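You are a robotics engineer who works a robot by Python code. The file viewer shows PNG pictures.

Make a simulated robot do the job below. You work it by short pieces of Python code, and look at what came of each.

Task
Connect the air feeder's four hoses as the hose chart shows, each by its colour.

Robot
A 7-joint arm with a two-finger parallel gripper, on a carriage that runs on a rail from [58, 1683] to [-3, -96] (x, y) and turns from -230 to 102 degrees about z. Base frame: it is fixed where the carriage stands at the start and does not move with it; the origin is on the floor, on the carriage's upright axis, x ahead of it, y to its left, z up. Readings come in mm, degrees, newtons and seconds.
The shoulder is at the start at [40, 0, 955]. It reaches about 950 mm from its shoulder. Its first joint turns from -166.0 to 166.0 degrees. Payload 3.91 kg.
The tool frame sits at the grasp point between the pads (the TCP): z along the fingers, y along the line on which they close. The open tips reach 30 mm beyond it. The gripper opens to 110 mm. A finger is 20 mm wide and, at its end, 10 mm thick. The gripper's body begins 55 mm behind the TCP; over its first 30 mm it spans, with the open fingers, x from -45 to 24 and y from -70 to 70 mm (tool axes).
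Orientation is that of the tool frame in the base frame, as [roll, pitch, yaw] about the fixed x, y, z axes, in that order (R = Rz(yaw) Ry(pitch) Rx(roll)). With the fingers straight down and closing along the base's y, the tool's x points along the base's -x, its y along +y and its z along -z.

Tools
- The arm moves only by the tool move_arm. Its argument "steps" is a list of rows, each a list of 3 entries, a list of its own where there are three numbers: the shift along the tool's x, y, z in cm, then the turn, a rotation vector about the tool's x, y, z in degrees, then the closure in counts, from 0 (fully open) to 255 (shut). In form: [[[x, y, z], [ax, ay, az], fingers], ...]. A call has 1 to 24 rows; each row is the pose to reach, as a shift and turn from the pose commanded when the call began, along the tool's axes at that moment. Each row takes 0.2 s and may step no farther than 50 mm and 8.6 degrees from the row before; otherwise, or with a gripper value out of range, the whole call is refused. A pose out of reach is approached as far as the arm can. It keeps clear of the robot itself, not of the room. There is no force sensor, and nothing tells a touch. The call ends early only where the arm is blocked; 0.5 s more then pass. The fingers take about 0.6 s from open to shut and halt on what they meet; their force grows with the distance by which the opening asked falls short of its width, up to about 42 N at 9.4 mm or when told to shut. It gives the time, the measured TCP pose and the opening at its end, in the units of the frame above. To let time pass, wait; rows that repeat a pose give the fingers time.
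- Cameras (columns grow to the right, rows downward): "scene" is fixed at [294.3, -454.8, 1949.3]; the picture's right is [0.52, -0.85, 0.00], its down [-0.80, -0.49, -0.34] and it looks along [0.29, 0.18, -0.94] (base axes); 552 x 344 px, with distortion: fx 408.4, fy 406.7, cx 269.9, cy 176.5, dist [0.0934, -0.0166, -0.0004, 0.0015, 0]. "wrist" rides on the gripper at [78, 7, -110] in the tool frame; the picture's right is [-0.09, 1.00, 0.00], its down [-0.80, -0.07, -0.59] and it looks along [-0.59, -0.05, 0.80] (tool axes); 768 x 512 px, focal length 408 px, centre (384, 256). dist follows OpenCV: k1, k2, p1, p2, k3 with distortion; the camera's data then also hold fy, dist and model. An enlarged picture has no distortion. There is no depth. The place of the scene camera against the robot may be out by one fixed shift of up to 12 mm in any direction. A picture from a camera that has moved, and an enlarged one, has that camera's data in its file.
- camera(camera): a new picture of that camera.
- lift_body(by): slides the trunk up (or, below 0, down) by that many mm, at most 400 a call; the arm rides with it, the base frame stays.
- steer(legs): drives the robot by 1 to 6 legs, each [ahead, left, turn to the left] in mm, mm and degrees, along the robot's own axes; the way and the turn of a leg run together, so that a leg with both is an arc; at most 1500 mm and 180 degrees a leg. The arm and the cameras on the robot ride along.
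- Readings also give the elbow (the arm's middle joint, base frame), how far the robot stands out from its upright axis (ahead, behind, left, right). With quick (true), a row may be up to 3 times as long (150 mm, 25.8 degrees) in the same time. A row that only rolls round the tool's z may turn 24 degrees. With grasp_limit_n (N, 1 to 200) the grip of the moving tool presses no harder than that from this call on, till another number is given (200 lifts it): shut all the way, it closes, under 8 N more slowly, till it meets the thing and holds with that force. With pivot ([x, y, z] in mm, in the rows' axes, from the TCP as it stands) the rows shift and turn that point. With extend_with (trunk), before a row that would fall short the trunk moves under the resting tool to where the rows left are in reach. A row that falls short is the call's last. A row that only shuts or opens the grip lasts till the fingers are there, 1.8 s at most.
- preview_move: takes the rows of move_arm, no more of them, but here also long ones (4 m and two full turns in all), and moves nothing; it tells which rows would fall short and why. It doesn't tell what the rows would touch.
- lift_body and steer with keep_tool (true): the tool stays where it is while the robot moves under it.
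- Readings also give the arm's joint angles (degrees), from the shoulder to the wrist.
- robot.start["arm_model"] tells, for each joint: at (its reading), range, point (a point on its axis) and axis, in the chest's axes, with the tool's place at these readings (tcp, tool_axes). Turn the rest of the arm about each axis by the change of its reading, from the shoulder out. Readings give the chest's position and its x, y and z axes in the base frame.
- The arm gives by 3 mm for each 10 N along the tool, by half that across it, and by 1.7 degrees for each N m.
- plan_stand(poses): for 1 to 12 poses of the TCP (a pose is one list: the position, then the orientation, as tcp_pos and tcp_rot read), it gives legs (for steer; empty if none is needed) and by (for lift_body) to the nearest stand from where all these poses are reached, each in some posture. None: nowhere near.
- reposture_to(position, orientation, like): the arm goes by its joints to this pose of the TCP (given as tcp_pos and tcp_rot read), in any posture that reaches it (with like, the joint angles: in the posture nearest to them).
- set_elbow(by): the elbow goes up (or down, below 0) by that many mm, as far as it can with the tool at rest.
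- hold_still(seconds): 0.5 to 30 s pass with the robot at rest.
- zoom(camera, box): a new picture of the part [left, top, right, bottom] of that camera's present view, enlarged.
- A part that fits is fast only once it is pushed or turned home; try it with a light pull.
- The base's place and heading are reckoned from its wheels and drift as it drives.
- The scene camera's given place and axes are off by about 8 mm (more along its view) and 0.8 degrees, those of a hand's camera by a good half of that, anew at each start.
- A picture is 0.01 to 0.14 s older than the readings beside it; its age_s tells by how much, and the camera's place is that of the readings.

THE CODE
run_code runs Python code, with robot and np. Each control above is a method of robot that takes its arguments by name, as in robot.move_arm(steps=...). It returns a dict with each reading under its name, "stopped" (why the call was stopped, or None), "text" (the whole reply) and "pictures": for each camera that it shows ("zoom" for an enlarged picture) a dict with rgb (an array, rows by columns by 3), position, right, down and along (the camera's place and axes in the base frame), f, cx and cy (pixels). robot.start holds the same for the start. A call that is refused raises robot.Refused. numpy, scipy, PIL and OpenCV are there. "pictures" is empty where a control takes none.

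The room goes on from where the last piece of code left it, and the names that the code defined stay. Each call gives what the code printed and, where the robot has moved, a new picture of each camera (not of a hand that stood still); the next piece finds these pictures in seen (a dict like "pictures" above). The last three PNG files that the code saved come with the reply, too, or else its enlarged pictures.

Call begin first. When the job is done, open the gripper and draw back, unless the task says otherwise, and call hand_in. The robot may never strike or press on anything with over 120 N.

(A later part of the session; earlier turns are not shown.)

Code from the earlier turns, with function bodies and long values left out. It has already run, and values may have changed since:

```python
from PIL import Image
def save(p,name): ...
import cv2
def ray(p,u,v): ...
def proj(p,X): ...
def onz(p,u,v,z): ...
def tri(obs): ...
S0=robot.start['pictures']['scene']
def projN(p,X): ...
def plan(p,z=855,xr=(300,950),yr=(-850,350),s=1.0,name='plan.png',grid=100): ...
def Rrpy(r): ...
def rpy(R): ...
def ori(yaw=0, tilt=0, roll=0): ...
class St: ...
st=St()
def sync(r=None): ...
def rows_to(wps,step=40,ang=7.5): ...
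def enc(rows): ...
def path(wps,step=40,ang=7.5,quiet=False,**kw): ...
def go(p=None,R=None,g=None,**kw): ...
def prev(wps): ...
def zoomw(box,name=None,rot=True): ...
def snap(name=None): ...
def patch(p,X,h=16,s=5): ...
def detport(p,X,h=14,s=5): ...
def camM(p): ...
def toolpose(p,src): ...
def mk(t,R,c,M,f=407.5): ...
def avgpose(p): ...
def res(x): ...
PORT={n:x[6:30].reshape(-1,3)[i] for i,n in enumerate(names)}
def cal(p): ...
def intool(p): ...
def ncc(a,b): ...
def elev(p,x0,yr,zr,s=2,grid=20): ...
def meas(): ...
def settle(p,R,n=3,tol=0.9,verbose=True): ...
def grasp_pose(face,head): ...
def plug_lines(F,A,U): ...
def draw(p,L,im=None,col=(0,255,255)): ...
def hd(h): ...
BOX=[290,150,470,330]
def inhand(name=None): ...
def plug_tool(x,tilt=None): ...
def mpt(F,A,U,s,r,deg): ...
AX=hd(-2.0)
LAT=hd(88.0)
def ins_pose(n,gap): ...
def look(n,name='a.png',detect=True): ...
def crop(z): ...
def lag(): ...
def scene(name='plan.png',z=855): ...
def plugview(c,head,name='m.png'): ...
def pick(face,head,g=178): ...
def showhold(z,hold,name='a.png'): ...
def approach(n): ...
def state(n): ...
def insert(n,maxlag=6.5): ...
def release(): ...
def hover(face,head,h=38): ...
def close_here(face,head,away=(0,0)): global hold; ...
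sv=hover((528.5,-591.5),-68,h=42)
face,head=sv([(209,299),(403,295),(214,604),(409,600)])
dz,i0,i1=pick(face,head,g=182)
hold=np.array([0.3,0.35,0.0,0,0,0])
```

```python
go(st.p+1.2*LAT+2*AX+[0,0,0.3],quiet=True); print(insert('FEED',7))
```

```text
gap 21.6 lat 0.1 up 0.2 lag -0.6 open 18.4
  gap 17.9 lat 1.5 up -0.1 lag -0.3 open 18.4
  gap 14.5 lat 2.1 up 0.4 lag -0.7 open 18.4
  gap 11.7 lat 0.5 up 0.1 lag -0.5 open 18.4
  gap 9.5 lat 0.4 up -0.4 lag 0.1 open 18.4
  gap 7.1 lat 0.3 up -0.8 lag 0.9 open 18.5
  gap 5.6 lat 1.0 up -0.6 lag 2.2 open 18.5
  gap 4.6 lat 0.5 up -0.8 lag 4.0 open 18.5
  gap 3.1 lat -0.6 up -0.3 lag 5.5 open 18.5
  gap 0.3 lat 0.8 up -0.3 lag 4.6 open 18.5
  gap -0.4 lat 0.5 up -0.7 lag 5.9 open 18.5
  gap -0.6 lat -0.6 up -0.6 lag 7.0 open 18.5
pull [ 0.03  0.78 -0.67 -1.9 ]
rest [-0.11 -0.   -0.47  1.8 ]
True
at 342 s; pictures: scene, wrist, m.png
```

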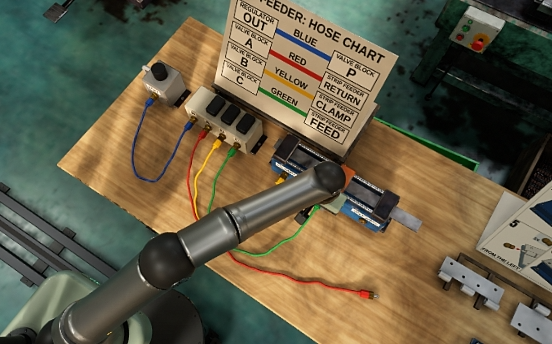

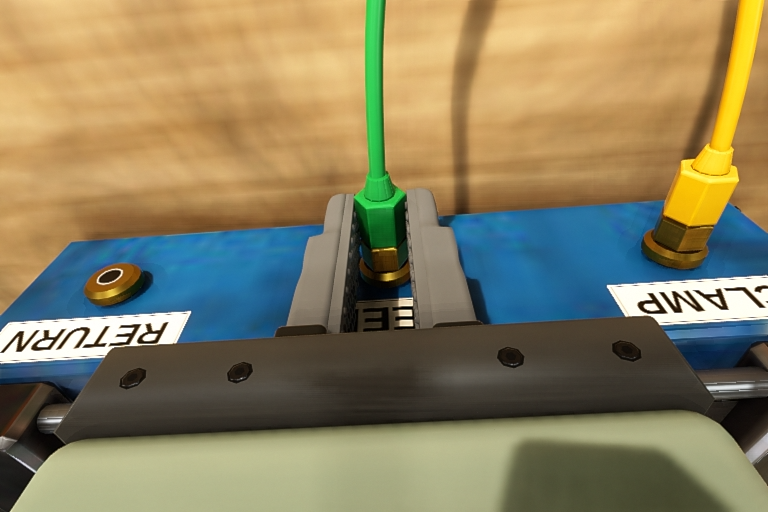

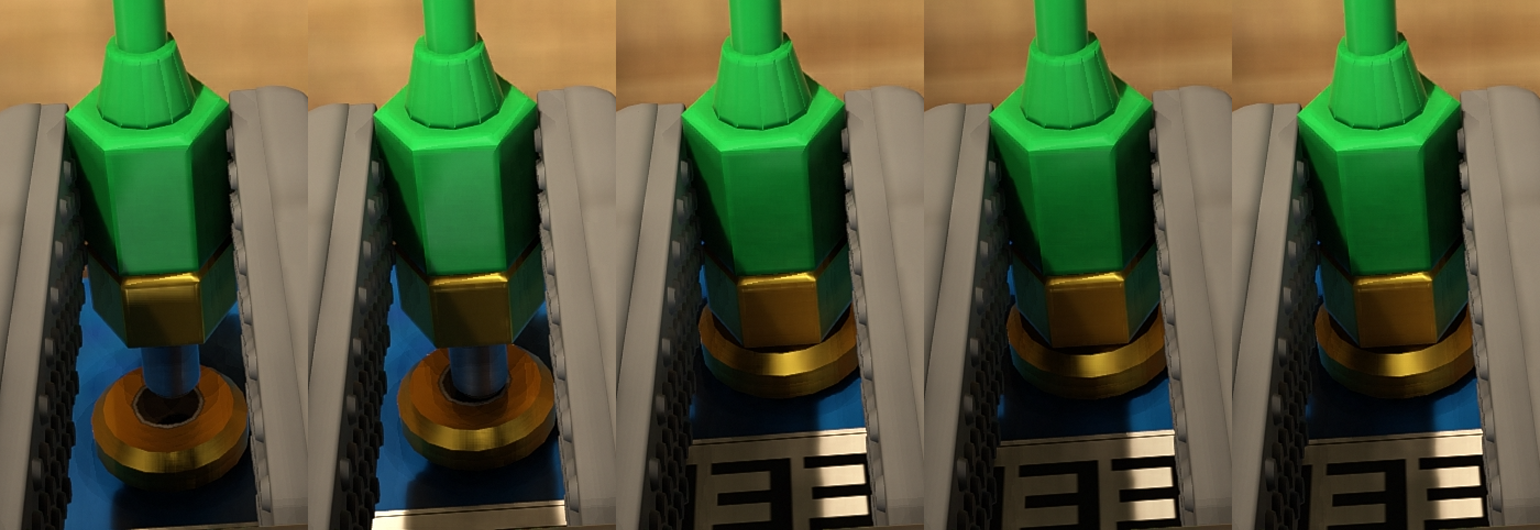

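```python
go(st.p-5.3*AX,step=2,quiet=True); print(np.array(state('FEED')))
go(st.p+7*AX,step=2,quiet=True); go(st.p-2.5*AX,step=2,quiet=True); print(np.array(state('FEED')))
release()
path([([510,-540,1000],ori(-40,3),178),([483,-620,965],ori(-68,3),178)],step=25)
p=cal(snap()); plan(p,z=859,xr=(410,570),yr=(-730,-530),s=5,name='b.png',grid=20);
```

```text
[-0.96 -0.45 -1.01 -4.08]
[-0.84 -0.02 -1.56  0.22]
t 347.2 tcp [576.3, -405.8, 994.6] err [ 0.15  1.   -2.75] angerr [ 0.42 -0.14 -0.06] open 31.7 q [34.8, 37.4, 6.1, 65.8, -1.9, 74.3, -27.8]
t 349.6 tcp [484.3, -621.3, 958.1] err [ 1.3 -1.3 -6.9] angerr [ 0.2  -0.24  0.02] open 33.7 q [46.4, 53.0, -9.3, 43.5, 7.0, 81.0, 15.1]
at 350 s; pictures: scene, wrist, b.png
```

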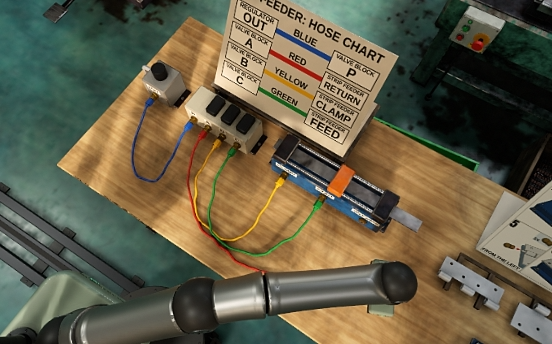

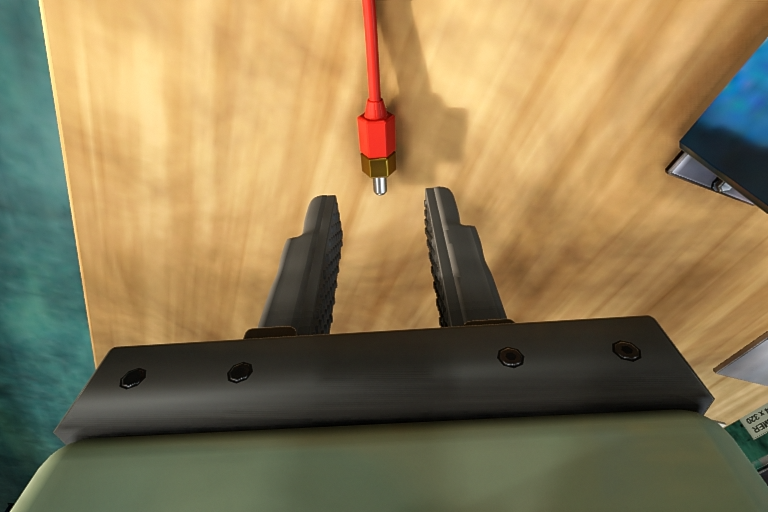

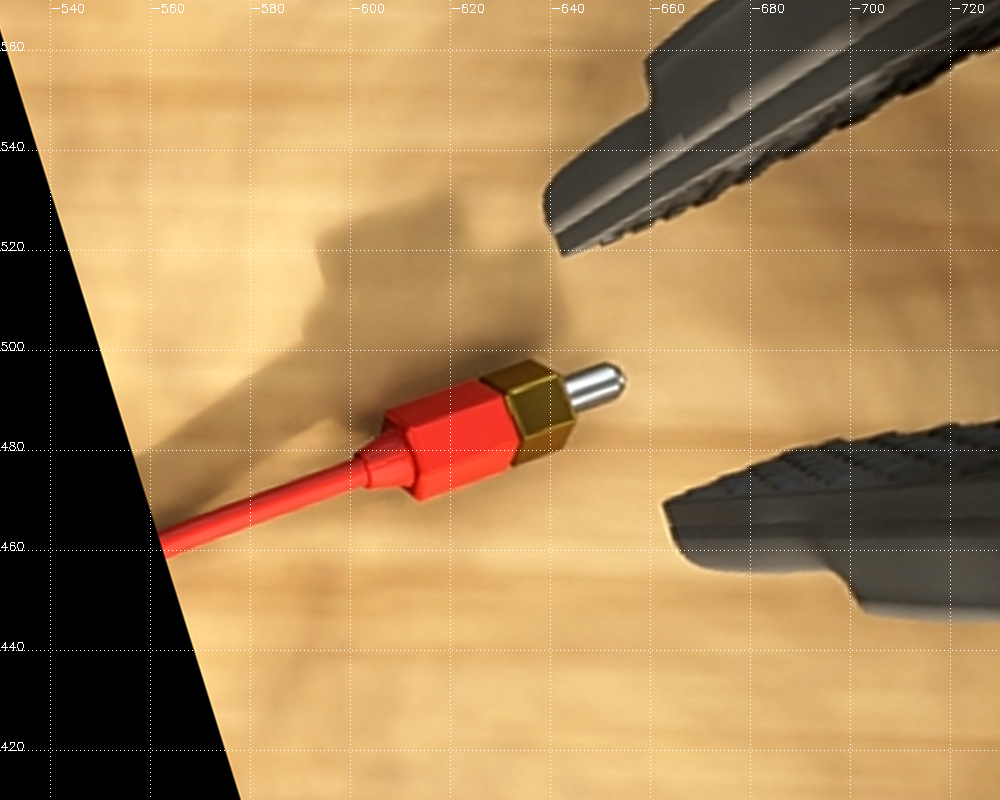

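```python
sv=hover((489,-639.5),-70,h=44)
```

```text
t 350.5 tcp [482.0, -619.9, 920.9] err [-0.09  0.62 -5.27] angerr [ 0.26 -0.12  0.21] open 33.7 q [46.0, 53.5, -9.6, 48.5, 7.3, 75.7, 16.5]
at 350 s; pictures: scene, wrist, m.png
```

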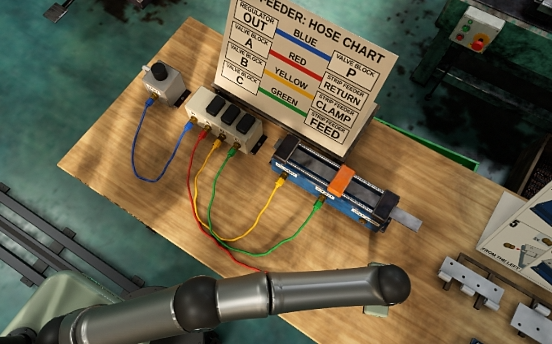

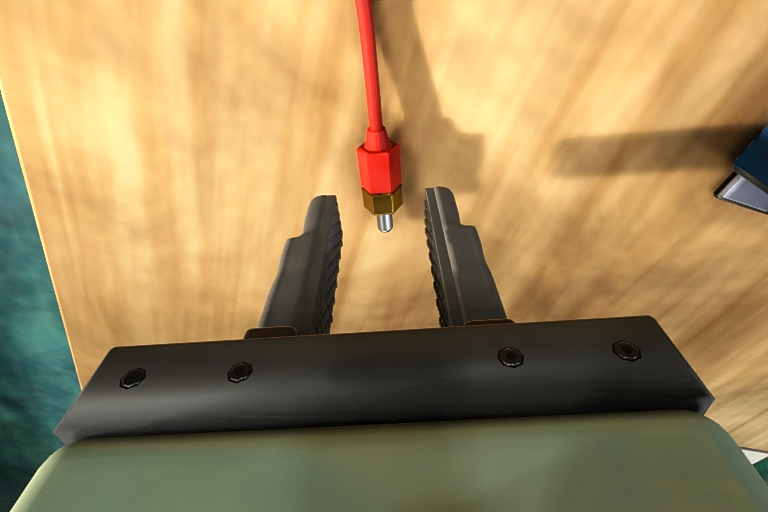

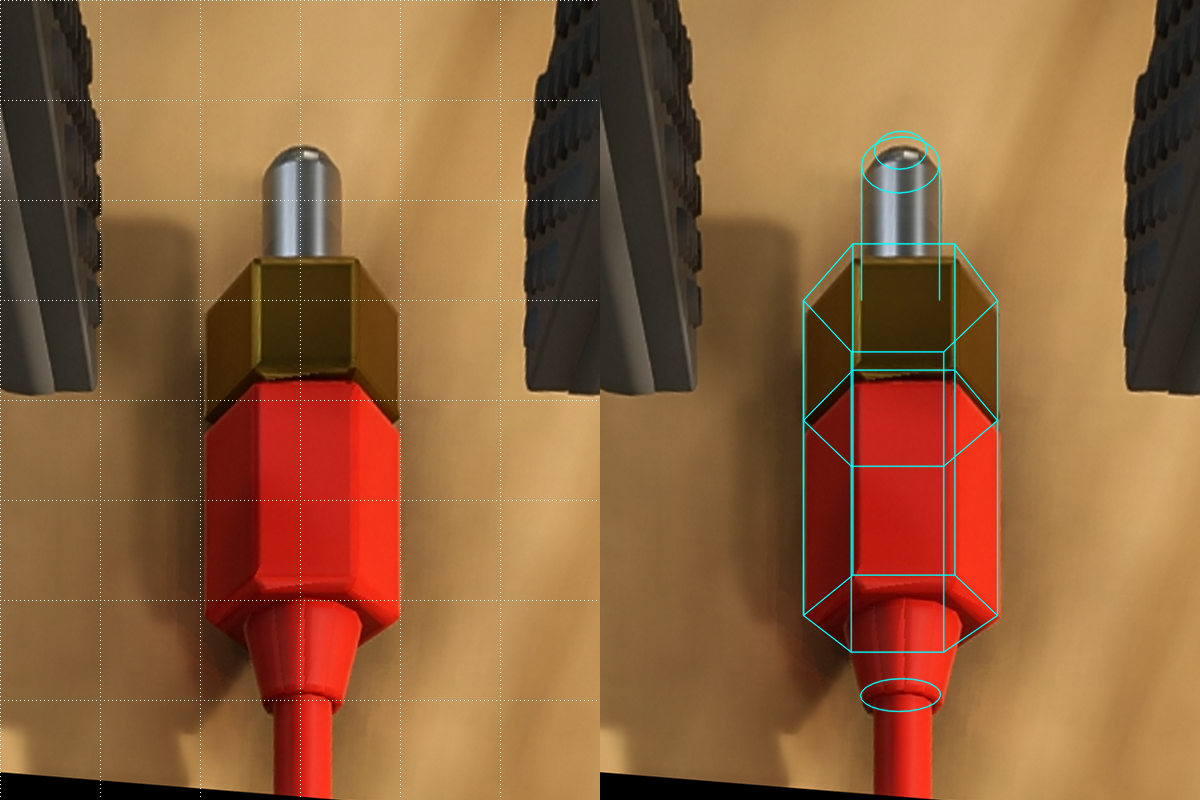

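```python
face,head=sv([(205,315),(399,313),(206,619),(400,616)])
dz,i0,i1=pick(face,head,g=180)
hold=np.array([0.4,0.4,dz,0,0,0]); showhold(i1,hold)
```

```text
len 30.35016474419873 w 19.40103090044443 19.40231944897314
[ 488.45 -638.56  859.4 ] -69.81121722512685
t 351.3 tcp [482.4, -620.2, 895.5] err [ 0.92 -0.59 -4.67] angerr [ 0.29 -0.21  0.03] open 32.3 q [45.7, 53.8, -9.6, 52.1, 7.4, 71.8, 16.4]
  settle [-1.04  0.62  4.64] [-0.17  0.23  0.07]
  settle [ 0.3  -1.35  0.47] [-0.14  0.24  0.12]
t 353.4 tcp [481.3, -619.7, 883.3] err [ 0.41  0.49 -4.46] angerr [ 0.24 -0.11 -0.23] open 32.3 q [45.4, 54.2, -9.8, 53.1, 7.1, 70.4, 16.5]
  settle [-0.33 -0.35 -1.28] [ 0.04 -0.21  0.08]
  settle [-0.37 -0.4  -0.16] [ 0.16 -0.18  0.12]
t 355.3 tcp [481.6, -619.5, 881.7] err [ 0.97  0.97 -5.03] angerr [ 0.03 -0.03 -0.29] open 18.7 q [45.4, 54.3, -9.8, 53.2, 7.2, 70.2, 16.5]
plug height in hold 0.04157656667769061
t 356.7 tcp [480.6, -619.8, 894.1] err [-0.03  0.67 -4.63] angerr [ 0.03 -0.03 -0.29] open 18.6 q [45.4, 53.8, -9.9, 52.4, 7.1, 71.5, 16.5]
at 357 s; pictures: scene, wrist, a.png
```

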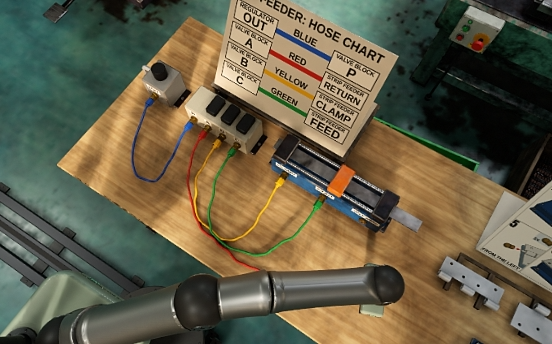

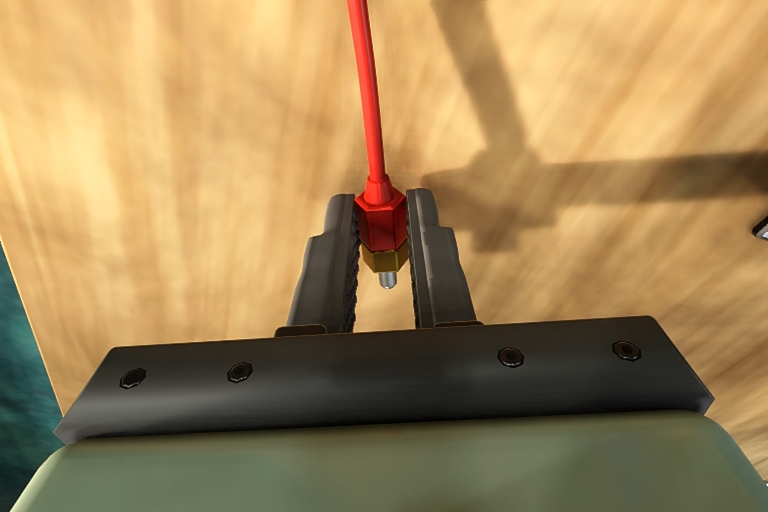

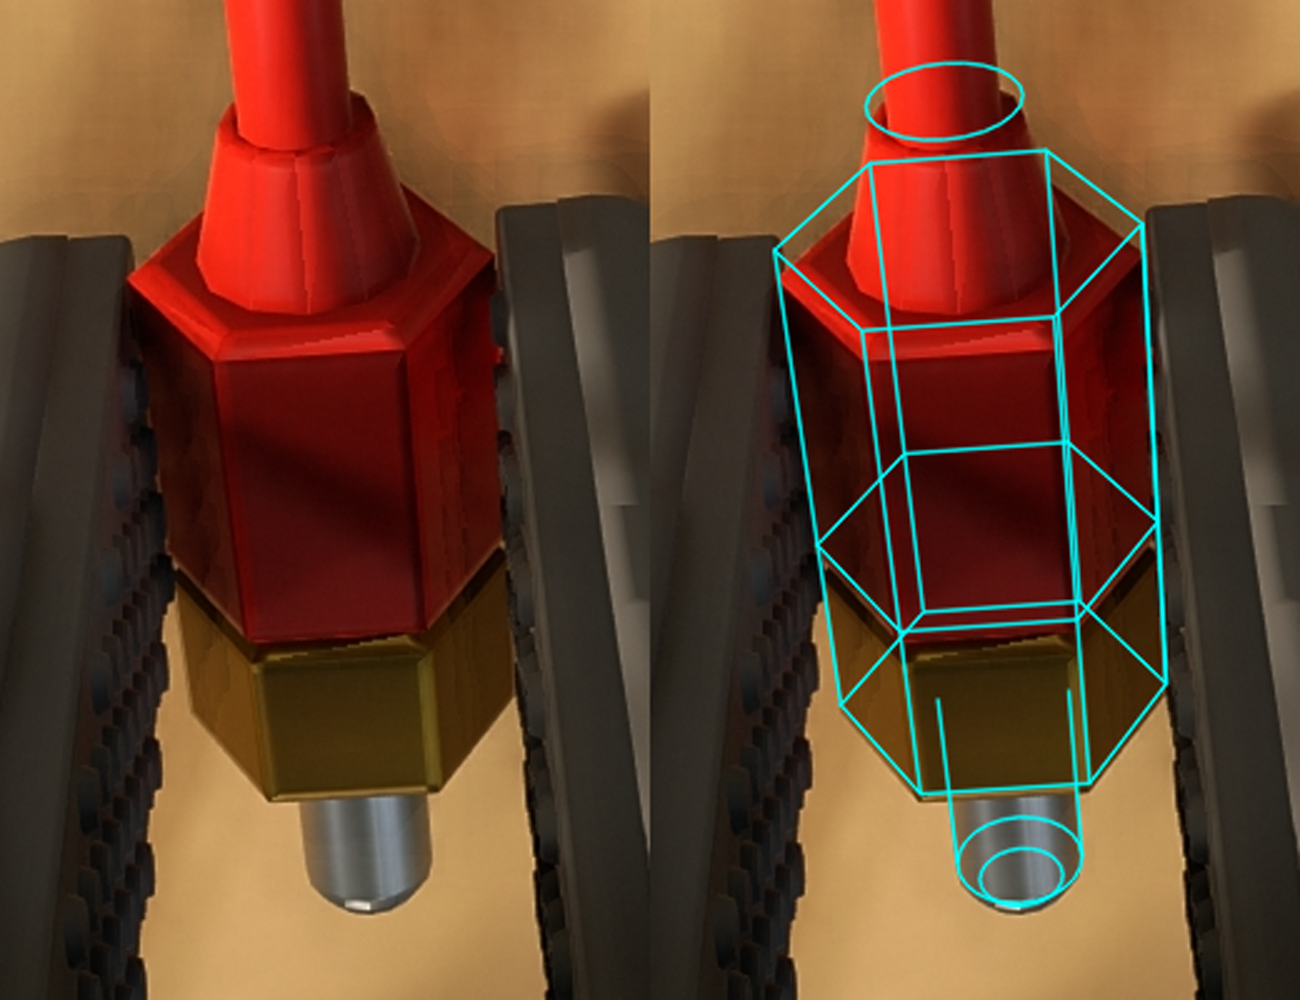

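```python
hold=np.array([0.9,0.4,0.0,0,0,0])
path([([490,-605,930],ori(-62,3)),([520,-570,938],ori(-40,3)),([552,-535,938],ori(-15,3)),([572,-525,932],ori(-2,3))],step=12,ang=5)
scene('b.png')
showhold(zoomw(BOX),hold,'c.png')
approach('RETURN');
```

```text
t 360.5 tcp [572.5, -524.8, 927.4] err [ 0.5  0.2 -4.6] angerr [ 0.2   0.09 -0.19] open 18.6 q [41.5, 52.2, 4.2, 49.6, -1.5, 76.0, -36.6]
t 361.3 tcp [577.5, -524.1, 920.0] err [-1.    1.58 -3.7 ] angerr [ 0.1  -0.1   0.11] open 18.6 q [41.2, 53.5, 4.3, 48.2, -1.6, 76.0, -36.7]
  settle [ 1.02 -1.8   4.35] [-0.08  0.04 -0.11]
  settle [ 1.02 -0.21  0.7 ] [-0.09  0.07 -0.08]
t 363.5 tcp [588.0, -526.9, 923.0] err [-0.13  0.67 -4.74] angerr [ 0.22 -0.19  0.24] open 18.6 q [40.7, 55.9, 4.2, 43.0, -1.6, 78.8, -36.4]
by pose: gap 23.0 lat -0.49 up 0.08 yaw 0.1 pitch 0.1 | by sight (0.61): lat -0.69 up -0.31
at 363 s; pictures: scene, wrist, b.png, c.png, a.png
```

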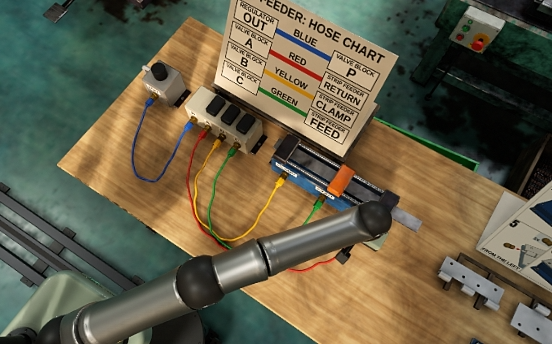

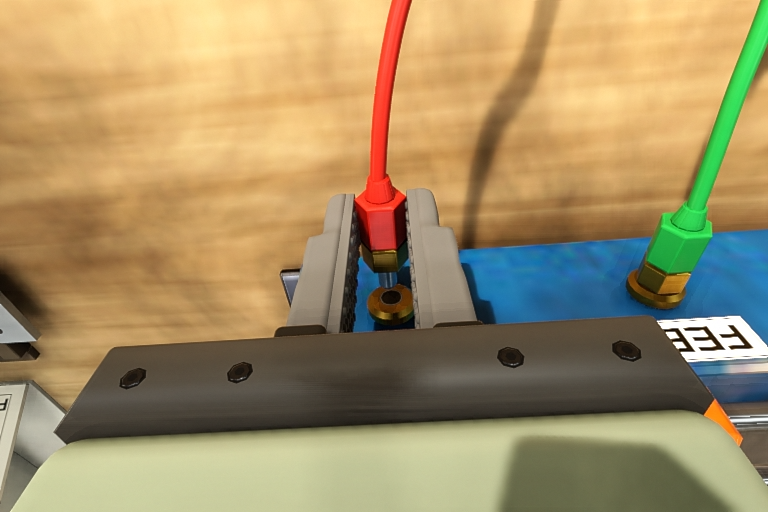

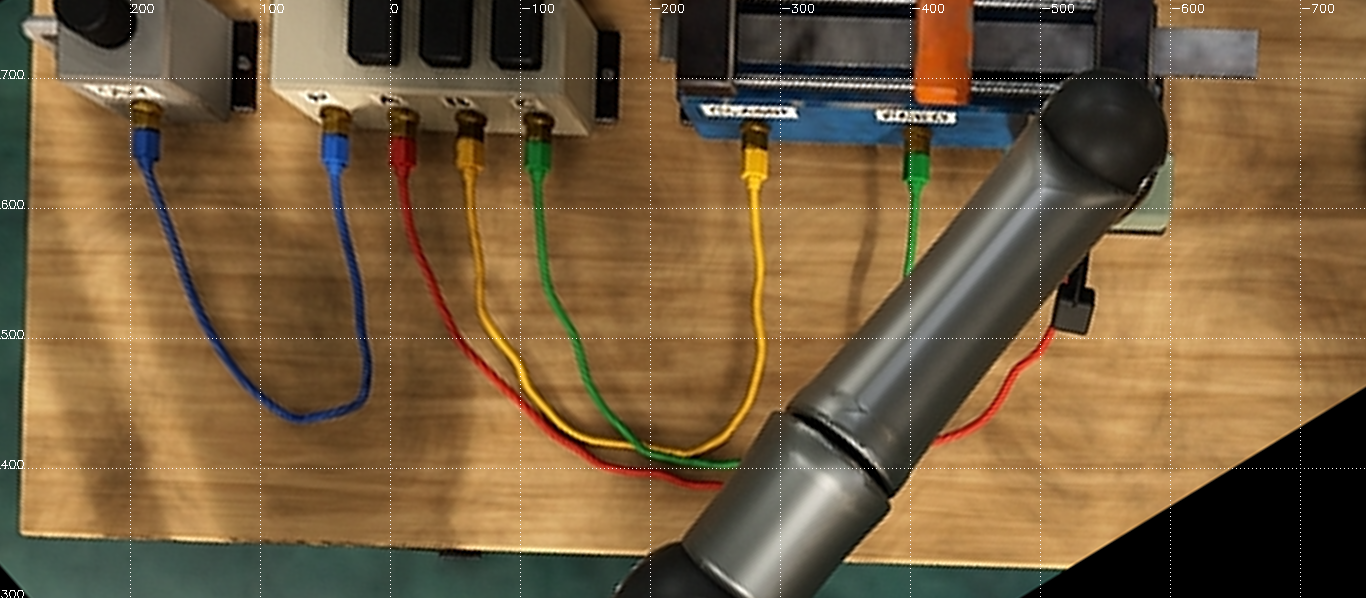

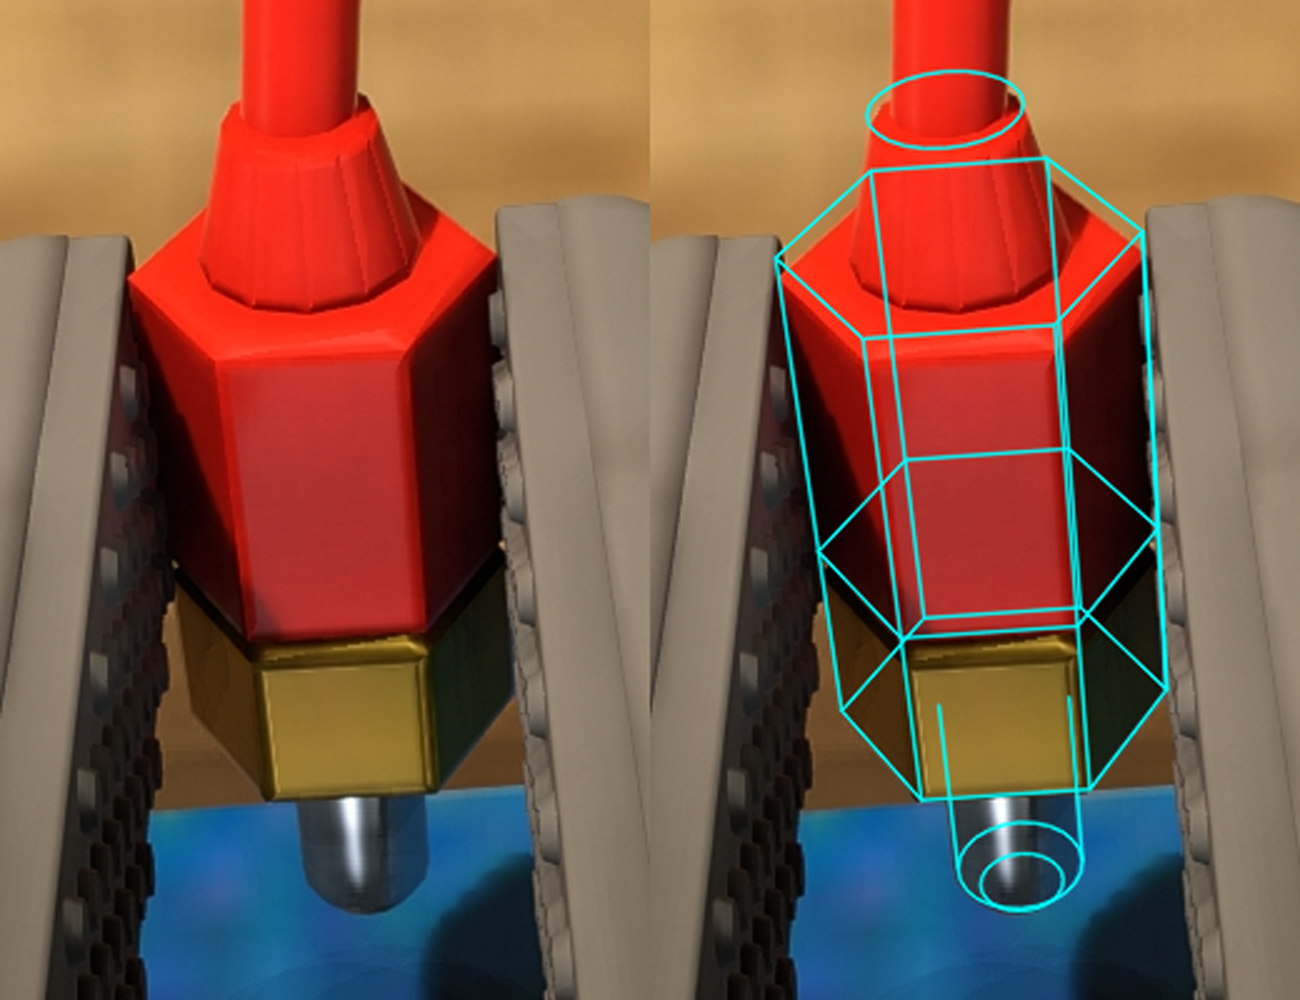

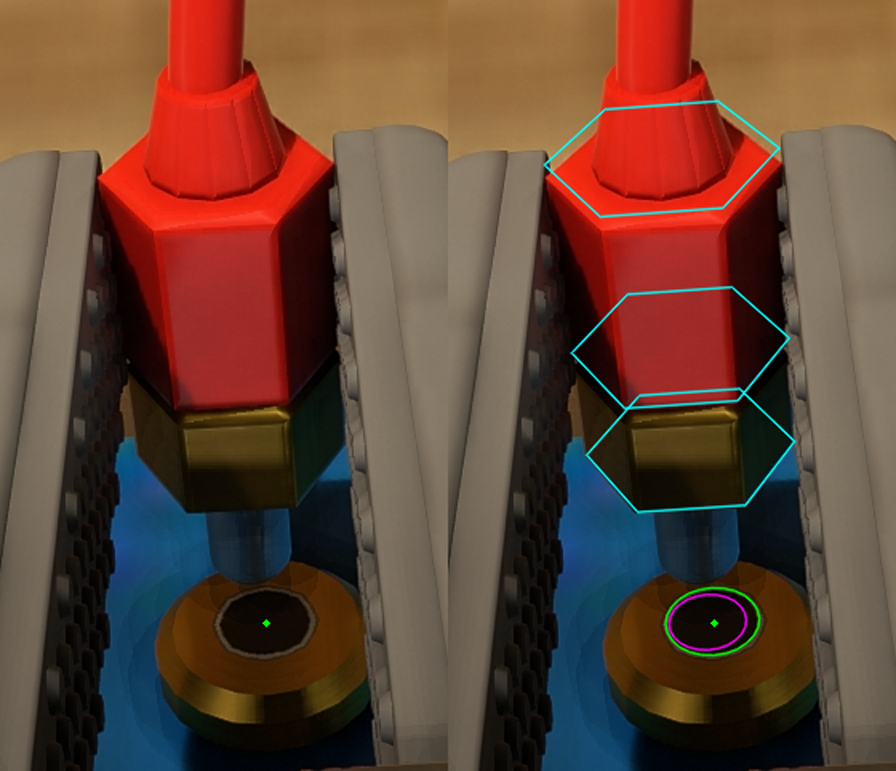

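```python
go(st.p+0.6*LAT+2*AX+[0,0,0.3],quiet=True); print(insert('RETURN',7)); print(st.last['text'])
```

```text
gap 20.0 lat 0.6 up 0.5 lag -0.3 open 18.6
  gap 15.2 lat 0.5 up 0.2 lag -1.1 open 18.6
  gap 13.0 lat -0.0 up 0.6 lag -0.3 open 18.6
  gap 11.0 lat 0.0 up -0.1 lag 0.6 open 18.6
  gap 7.1 lat -0.6 up 0.8 lag -0.4 open 18.6
  gap 6.3 lat 0.1 up -0.1 lag 1.9 open 18.4
  gap 5.7 lat -0.1 up -0.3 lag 4.1 open 18.4
  gap 2.8 lat 0.3 up 0.4 lag 4.2 open 18.4
  gap 0.7 lat -0.4 up 0.0 lag 4.1 open 18.4
  gap 0.5 lat -0.4 up -0.8 lag 5.8 open 18.4
  gap 0.2 lat -0.3 up -0.0 lag 6.9 open 18.4
  gap 0.1 lat -0.3 up -0.1 lag 7.8 open 18.4
pull [-0.23  0.38 -0.13 -2.8 ]
rest [-0.29  0.4  -1.    0.96]
True
t: 374.5
tcp_pos: [610.9, -526.6, 923.2]
tcp_rot: [180.0, 2.8, 177.6]
opening: 18.4
joint angles: [38.9, 62.5, 3.9, 30.3, -1.8, 85.1, -34.9]
elbow: [313.9, -307.9, 1105.5]
joints allow a turn about the tool's z of: [210.0, -140.0]
trunk travel left (down, up): [-410.0, 180.0]
robot x, y, heading: [-1.1, -85.8, -0.2]
stands out: [663.0, 209.0, 1982.0, 497.0]
chest position: [-2.5, -85.2, 965.0]
chest axes: [[1.0, -0.0023, 0.0002], [0.0023, 1.0, 0.0001], [-0.0002, -0.0001, 1.0]]
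at 374 s; pictures: scene, wrist, m.png
```

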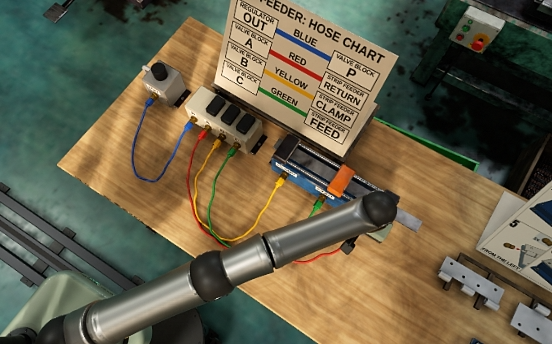

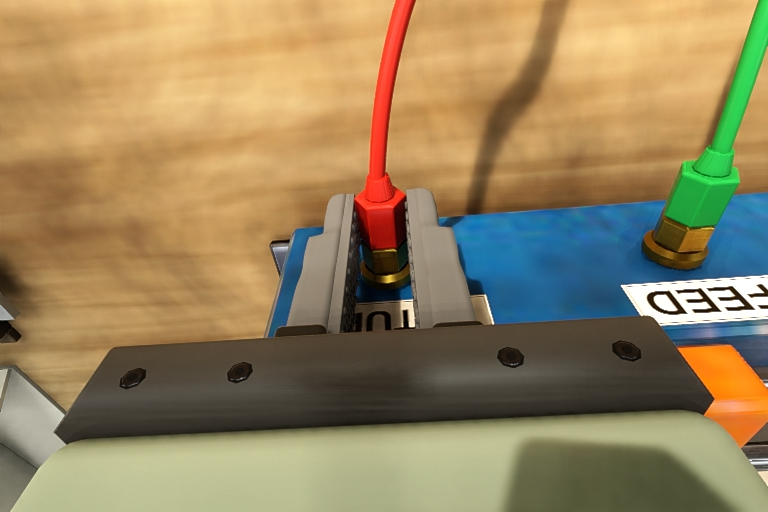

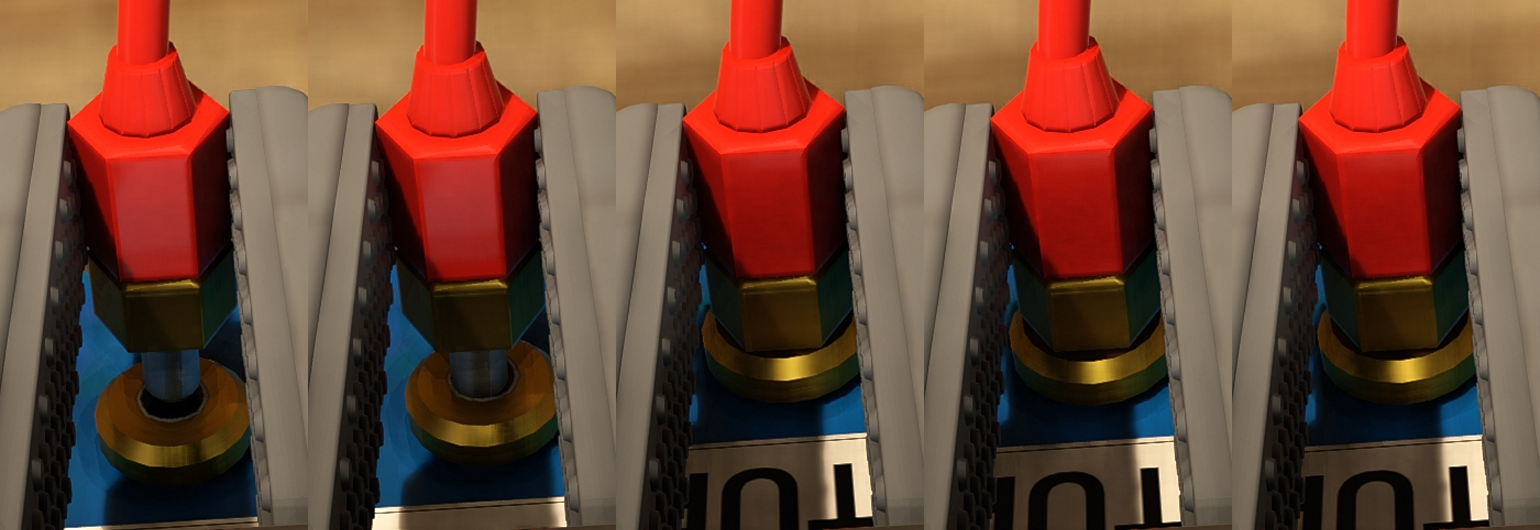

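```python
go(g=178,quiet=True); path([(st.p+[-12,0,30],None),(st.p+[-50,5,65],None)],step=12)
path([([560,-440,1030],ori(-30,12)),([625,-400,1030],ori(-92,22))],step=25)
tiles={}
def insp(n):
    p=cal(snap()); u,v=proj(p,PORT[n]-8*AX); d=np.linalg.norm(PORT[n]-p['position']); h=int(407*32/d)
    print(n,u,v)
    z=zoomw([u-1.5*h,v-h,u+1.5*h,v+h]); t=cv2.resize(z['rgb'],(384,256),interpolation=cv2.INTER_AREA); cv2.putText(t,n,(5,20),0,0.7,(255,255,255),2); tiles[n]=t
insp('RETURN'); save(snap(),'a.png')
go([630,-300,1030],ori(-92,22),step=25); insp('FEED')
go([635,-200,1030],ori(-92,22),step=25); insp('CLAMP')
go([640,-30,1030],ori(-92,22),step=25); insp('C'); insp('B')
go([645,70,1040],ori(-92,18),step=25); insp('A'); insp('P'); save(snap(),'b.png')
go([645,190,1060],ori(-92,8),step=25); insp('OUT')
T=list(tiles.values()); Image.fromarray(np.vstack([np.hstack(T[:4]),np.hstack(T[4:])])).save('m.png')
```

```text
t 377.1 tcp [561.3, -521.7, 988.3] err [-0.49  1.09 -4.74] angerr [ 0.23  0.21 -0.36] open 33.5 q [41.7, 49.4, 4.0, 45.1, -1.3, 83.3, -36.8]
t 380.2 tcp [624.6, -397.7, 1025.7] err [-0.4  2.3 -4.3] angerr [ 0.19 -0.19 -0.33] open 33.5 q [11.2, 41.7, -21.1, 57.7, -6.2, 73.4, 67.3]
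RETURN 392.85867105942714 204.36105468916938
t 381.6 tcp [629.8, -300.5, 1027.9] err [-0.2 -0.5 -2.1] angerr [ 0.2  -0.1  -0.26] open 33.5 q [1.7, 36.5, -19.6, 66.4, -10.0, 73.0, 77.4]
FEED 389.73222025120697 184.7160196102946
t 383.1 tcp [636.3, -200.1, 1027.7] err [ 1.3 -0.1 -2.3] angerr [ 0.1  -0.1  -0.26] open 33.5 q [-7.9, 35.0, -19.3, 68.6, -11.1, 75.7, 86.7]
CLAMP 382.9365164483126 165.0661329195957
t 385.0 tcp [639.5, -28.0, 1026.0] err [-0.5  2.  -4. ] angerr [ 0.1  -0.1  -0.26] open 33.5 q [-22.3, 37.8, -17.6, 63.9, -10.9, 83.5, 101.5]
C 388.78907921653706 178.60802070619098
B 383.5076854008357 122.93859647968188
t 386.4 tcp [645.8, 70.4, 1037.4] err [ 0.8  0.4 -2.6] angerr [-0.01 -0.19 -0.14] open 33.5 q [-26.7, 43.6, -15.2, 50.5, -6.8, 92.2, 107.2]
A 385.1566947788131 180.7533557617258
P 379.5892359235269 123.48310410404946
t 387.9 tcp [643.7, 188.5, 1059.5] err [-1.3 -1.5 -0.5] angerr [ 0.3  -0.11 -0.19] open 33.5 q [-28.6, 55.6, -10.5, 22.4, 1.6, 105.6, 115.0]
OUT 388.68327668398325 116.79766947454885
at 388 s; pictures: scene, wrist, a.png, b.png, m.png
```

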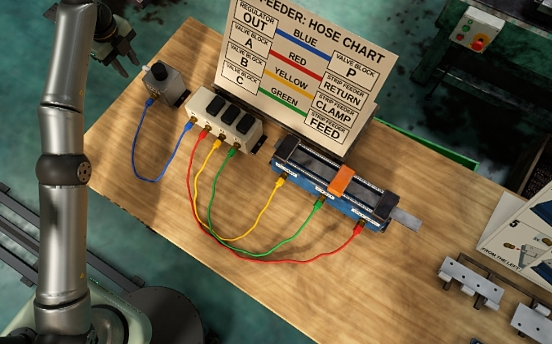

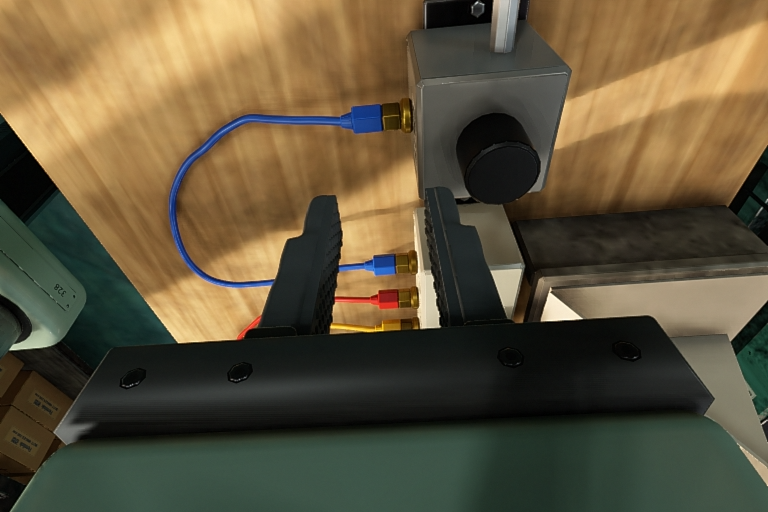

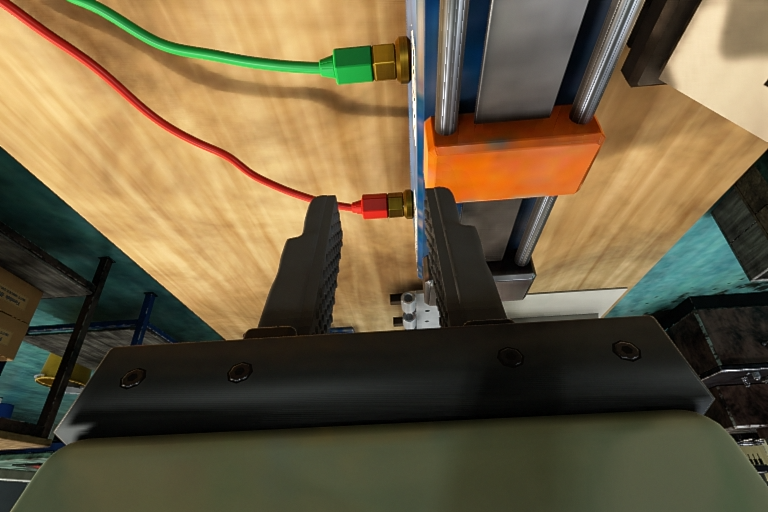

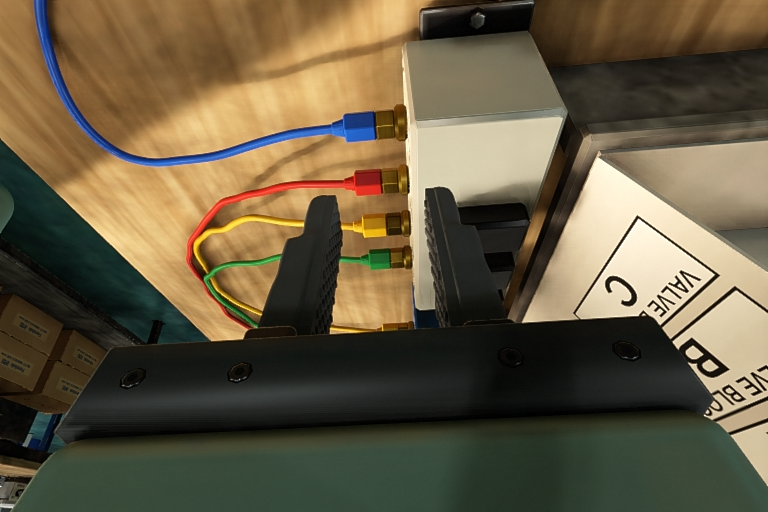

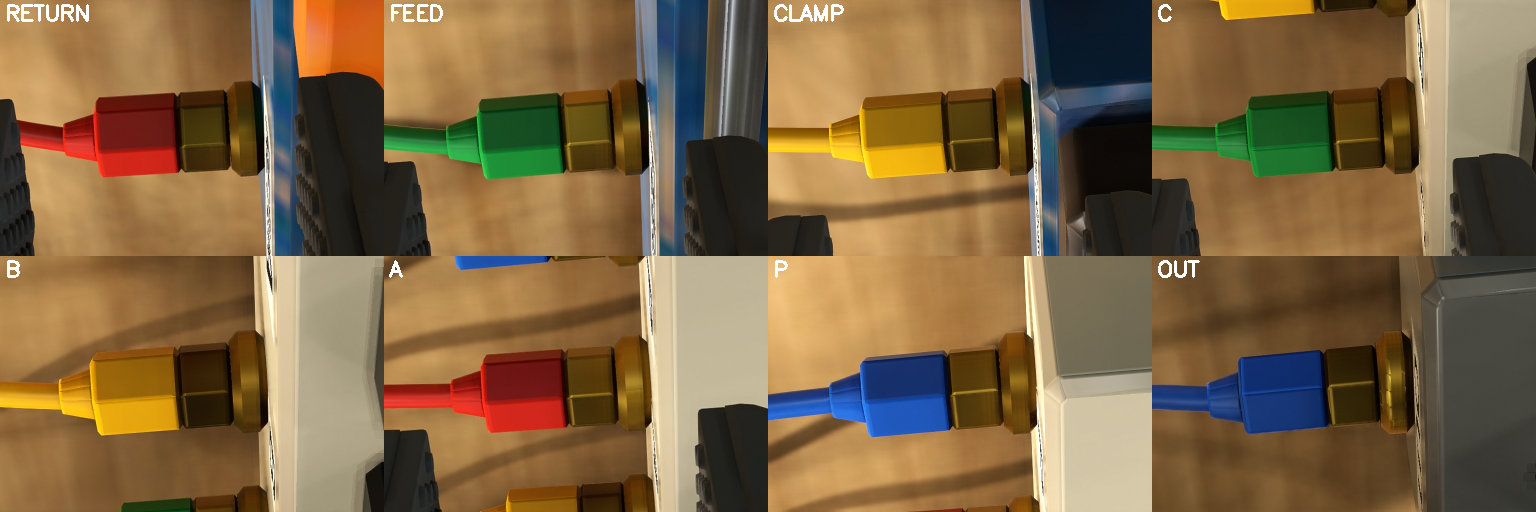

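```python
path([([520,170,1110],ori(-50,8),0),([380,130,1200],ori(0,10),0)],step=25)
r=robot.hold_still(seconds=3); print(r['text'])
z=robot.zoom(camera='scene',box=[110,0,430,280])['pictures']['zoom']
Image.fromarray(cv2.resize(z['rgb'],None,fx=2.2,fy=2.2,interpolation=cv2.INTER_CUBIC)).save('a.png')
scene('b.png')
s=robot.camera(camera='scene')['pictures']['scene']
Image.fromarray(np.hstack([S0['rgb'],s['rgb']])).save('c.png')
```

```text
t 391.1 tcp [381.3, 129.1, 1195.3] err [ 1.3 -0.9 -4.7] angerr [ 0.3  -0.1   0.05] open 109.7 q [-33.5, -3.2, 1.2, 91.1, -5.5, 83.7, 34.9]
t: 394.1
tcp_pos: [381.7, 129.2, 1195.2]
tcp_rot: [179.7, 10.1, 179.9]
opening: 109.7
joint angles: [-33.5, -3.2, 1.2, 91.0, -5.4, 83.7, 35.0]
elbow: [48.5, -74.5, 1347.1]
trunk travel left (down, up): [-410.0, 180.0]
robot x, y, heading: [-1.1, -85.8, -0.2]
stands out: [418.0, 209.0, 1982.0, 224.0]
chest position: [-2.4, -85.1, 965.3]
chest axes: [[1.0, -0.0024, 0.0], [0.0024, 1.0, 0.0], [0.0, 0.0, 1.0]]
at 394 s; pictures: scene, wrist, a.png, b.png, c.png
```

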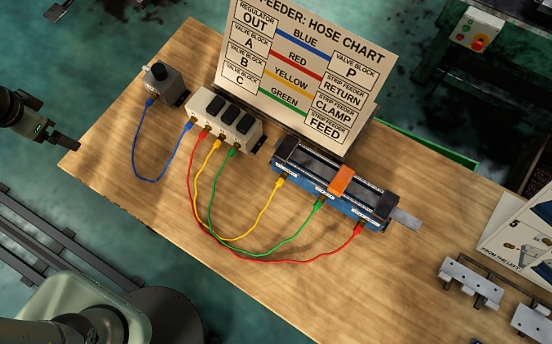

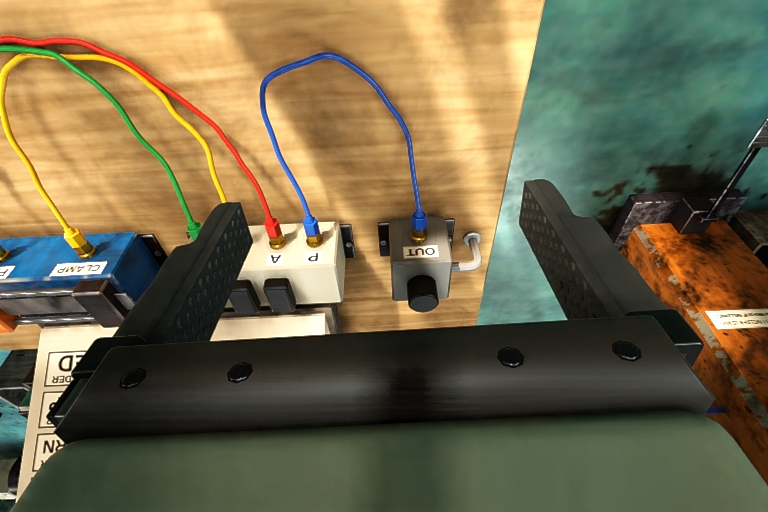

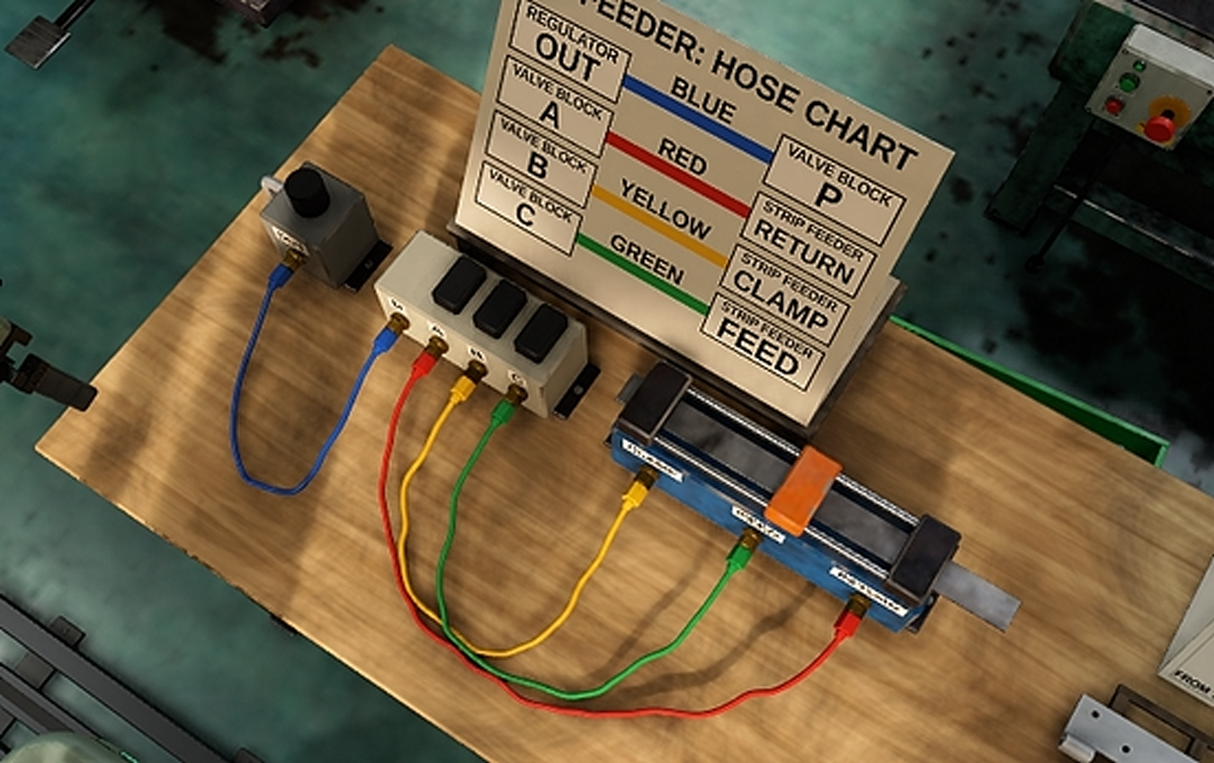

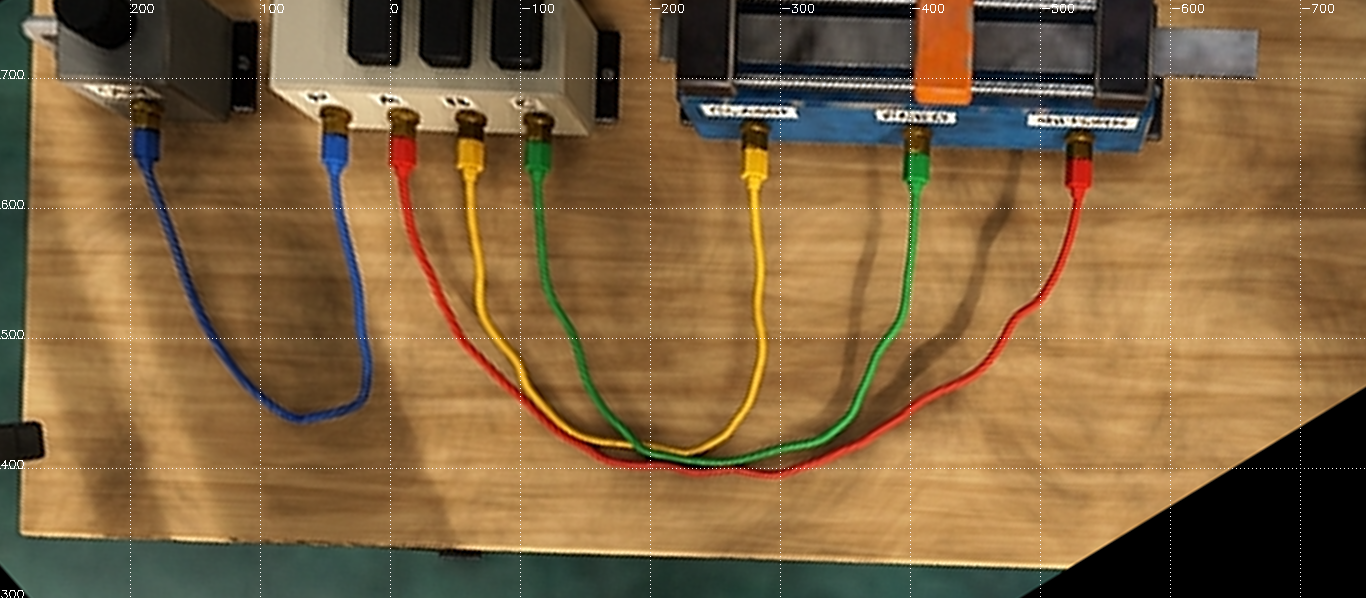

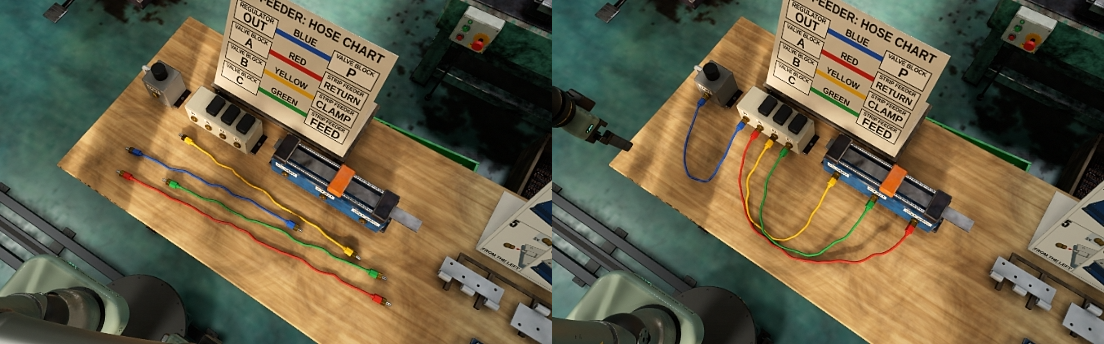

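Request:
hand_in()

```text
Handed in.
```

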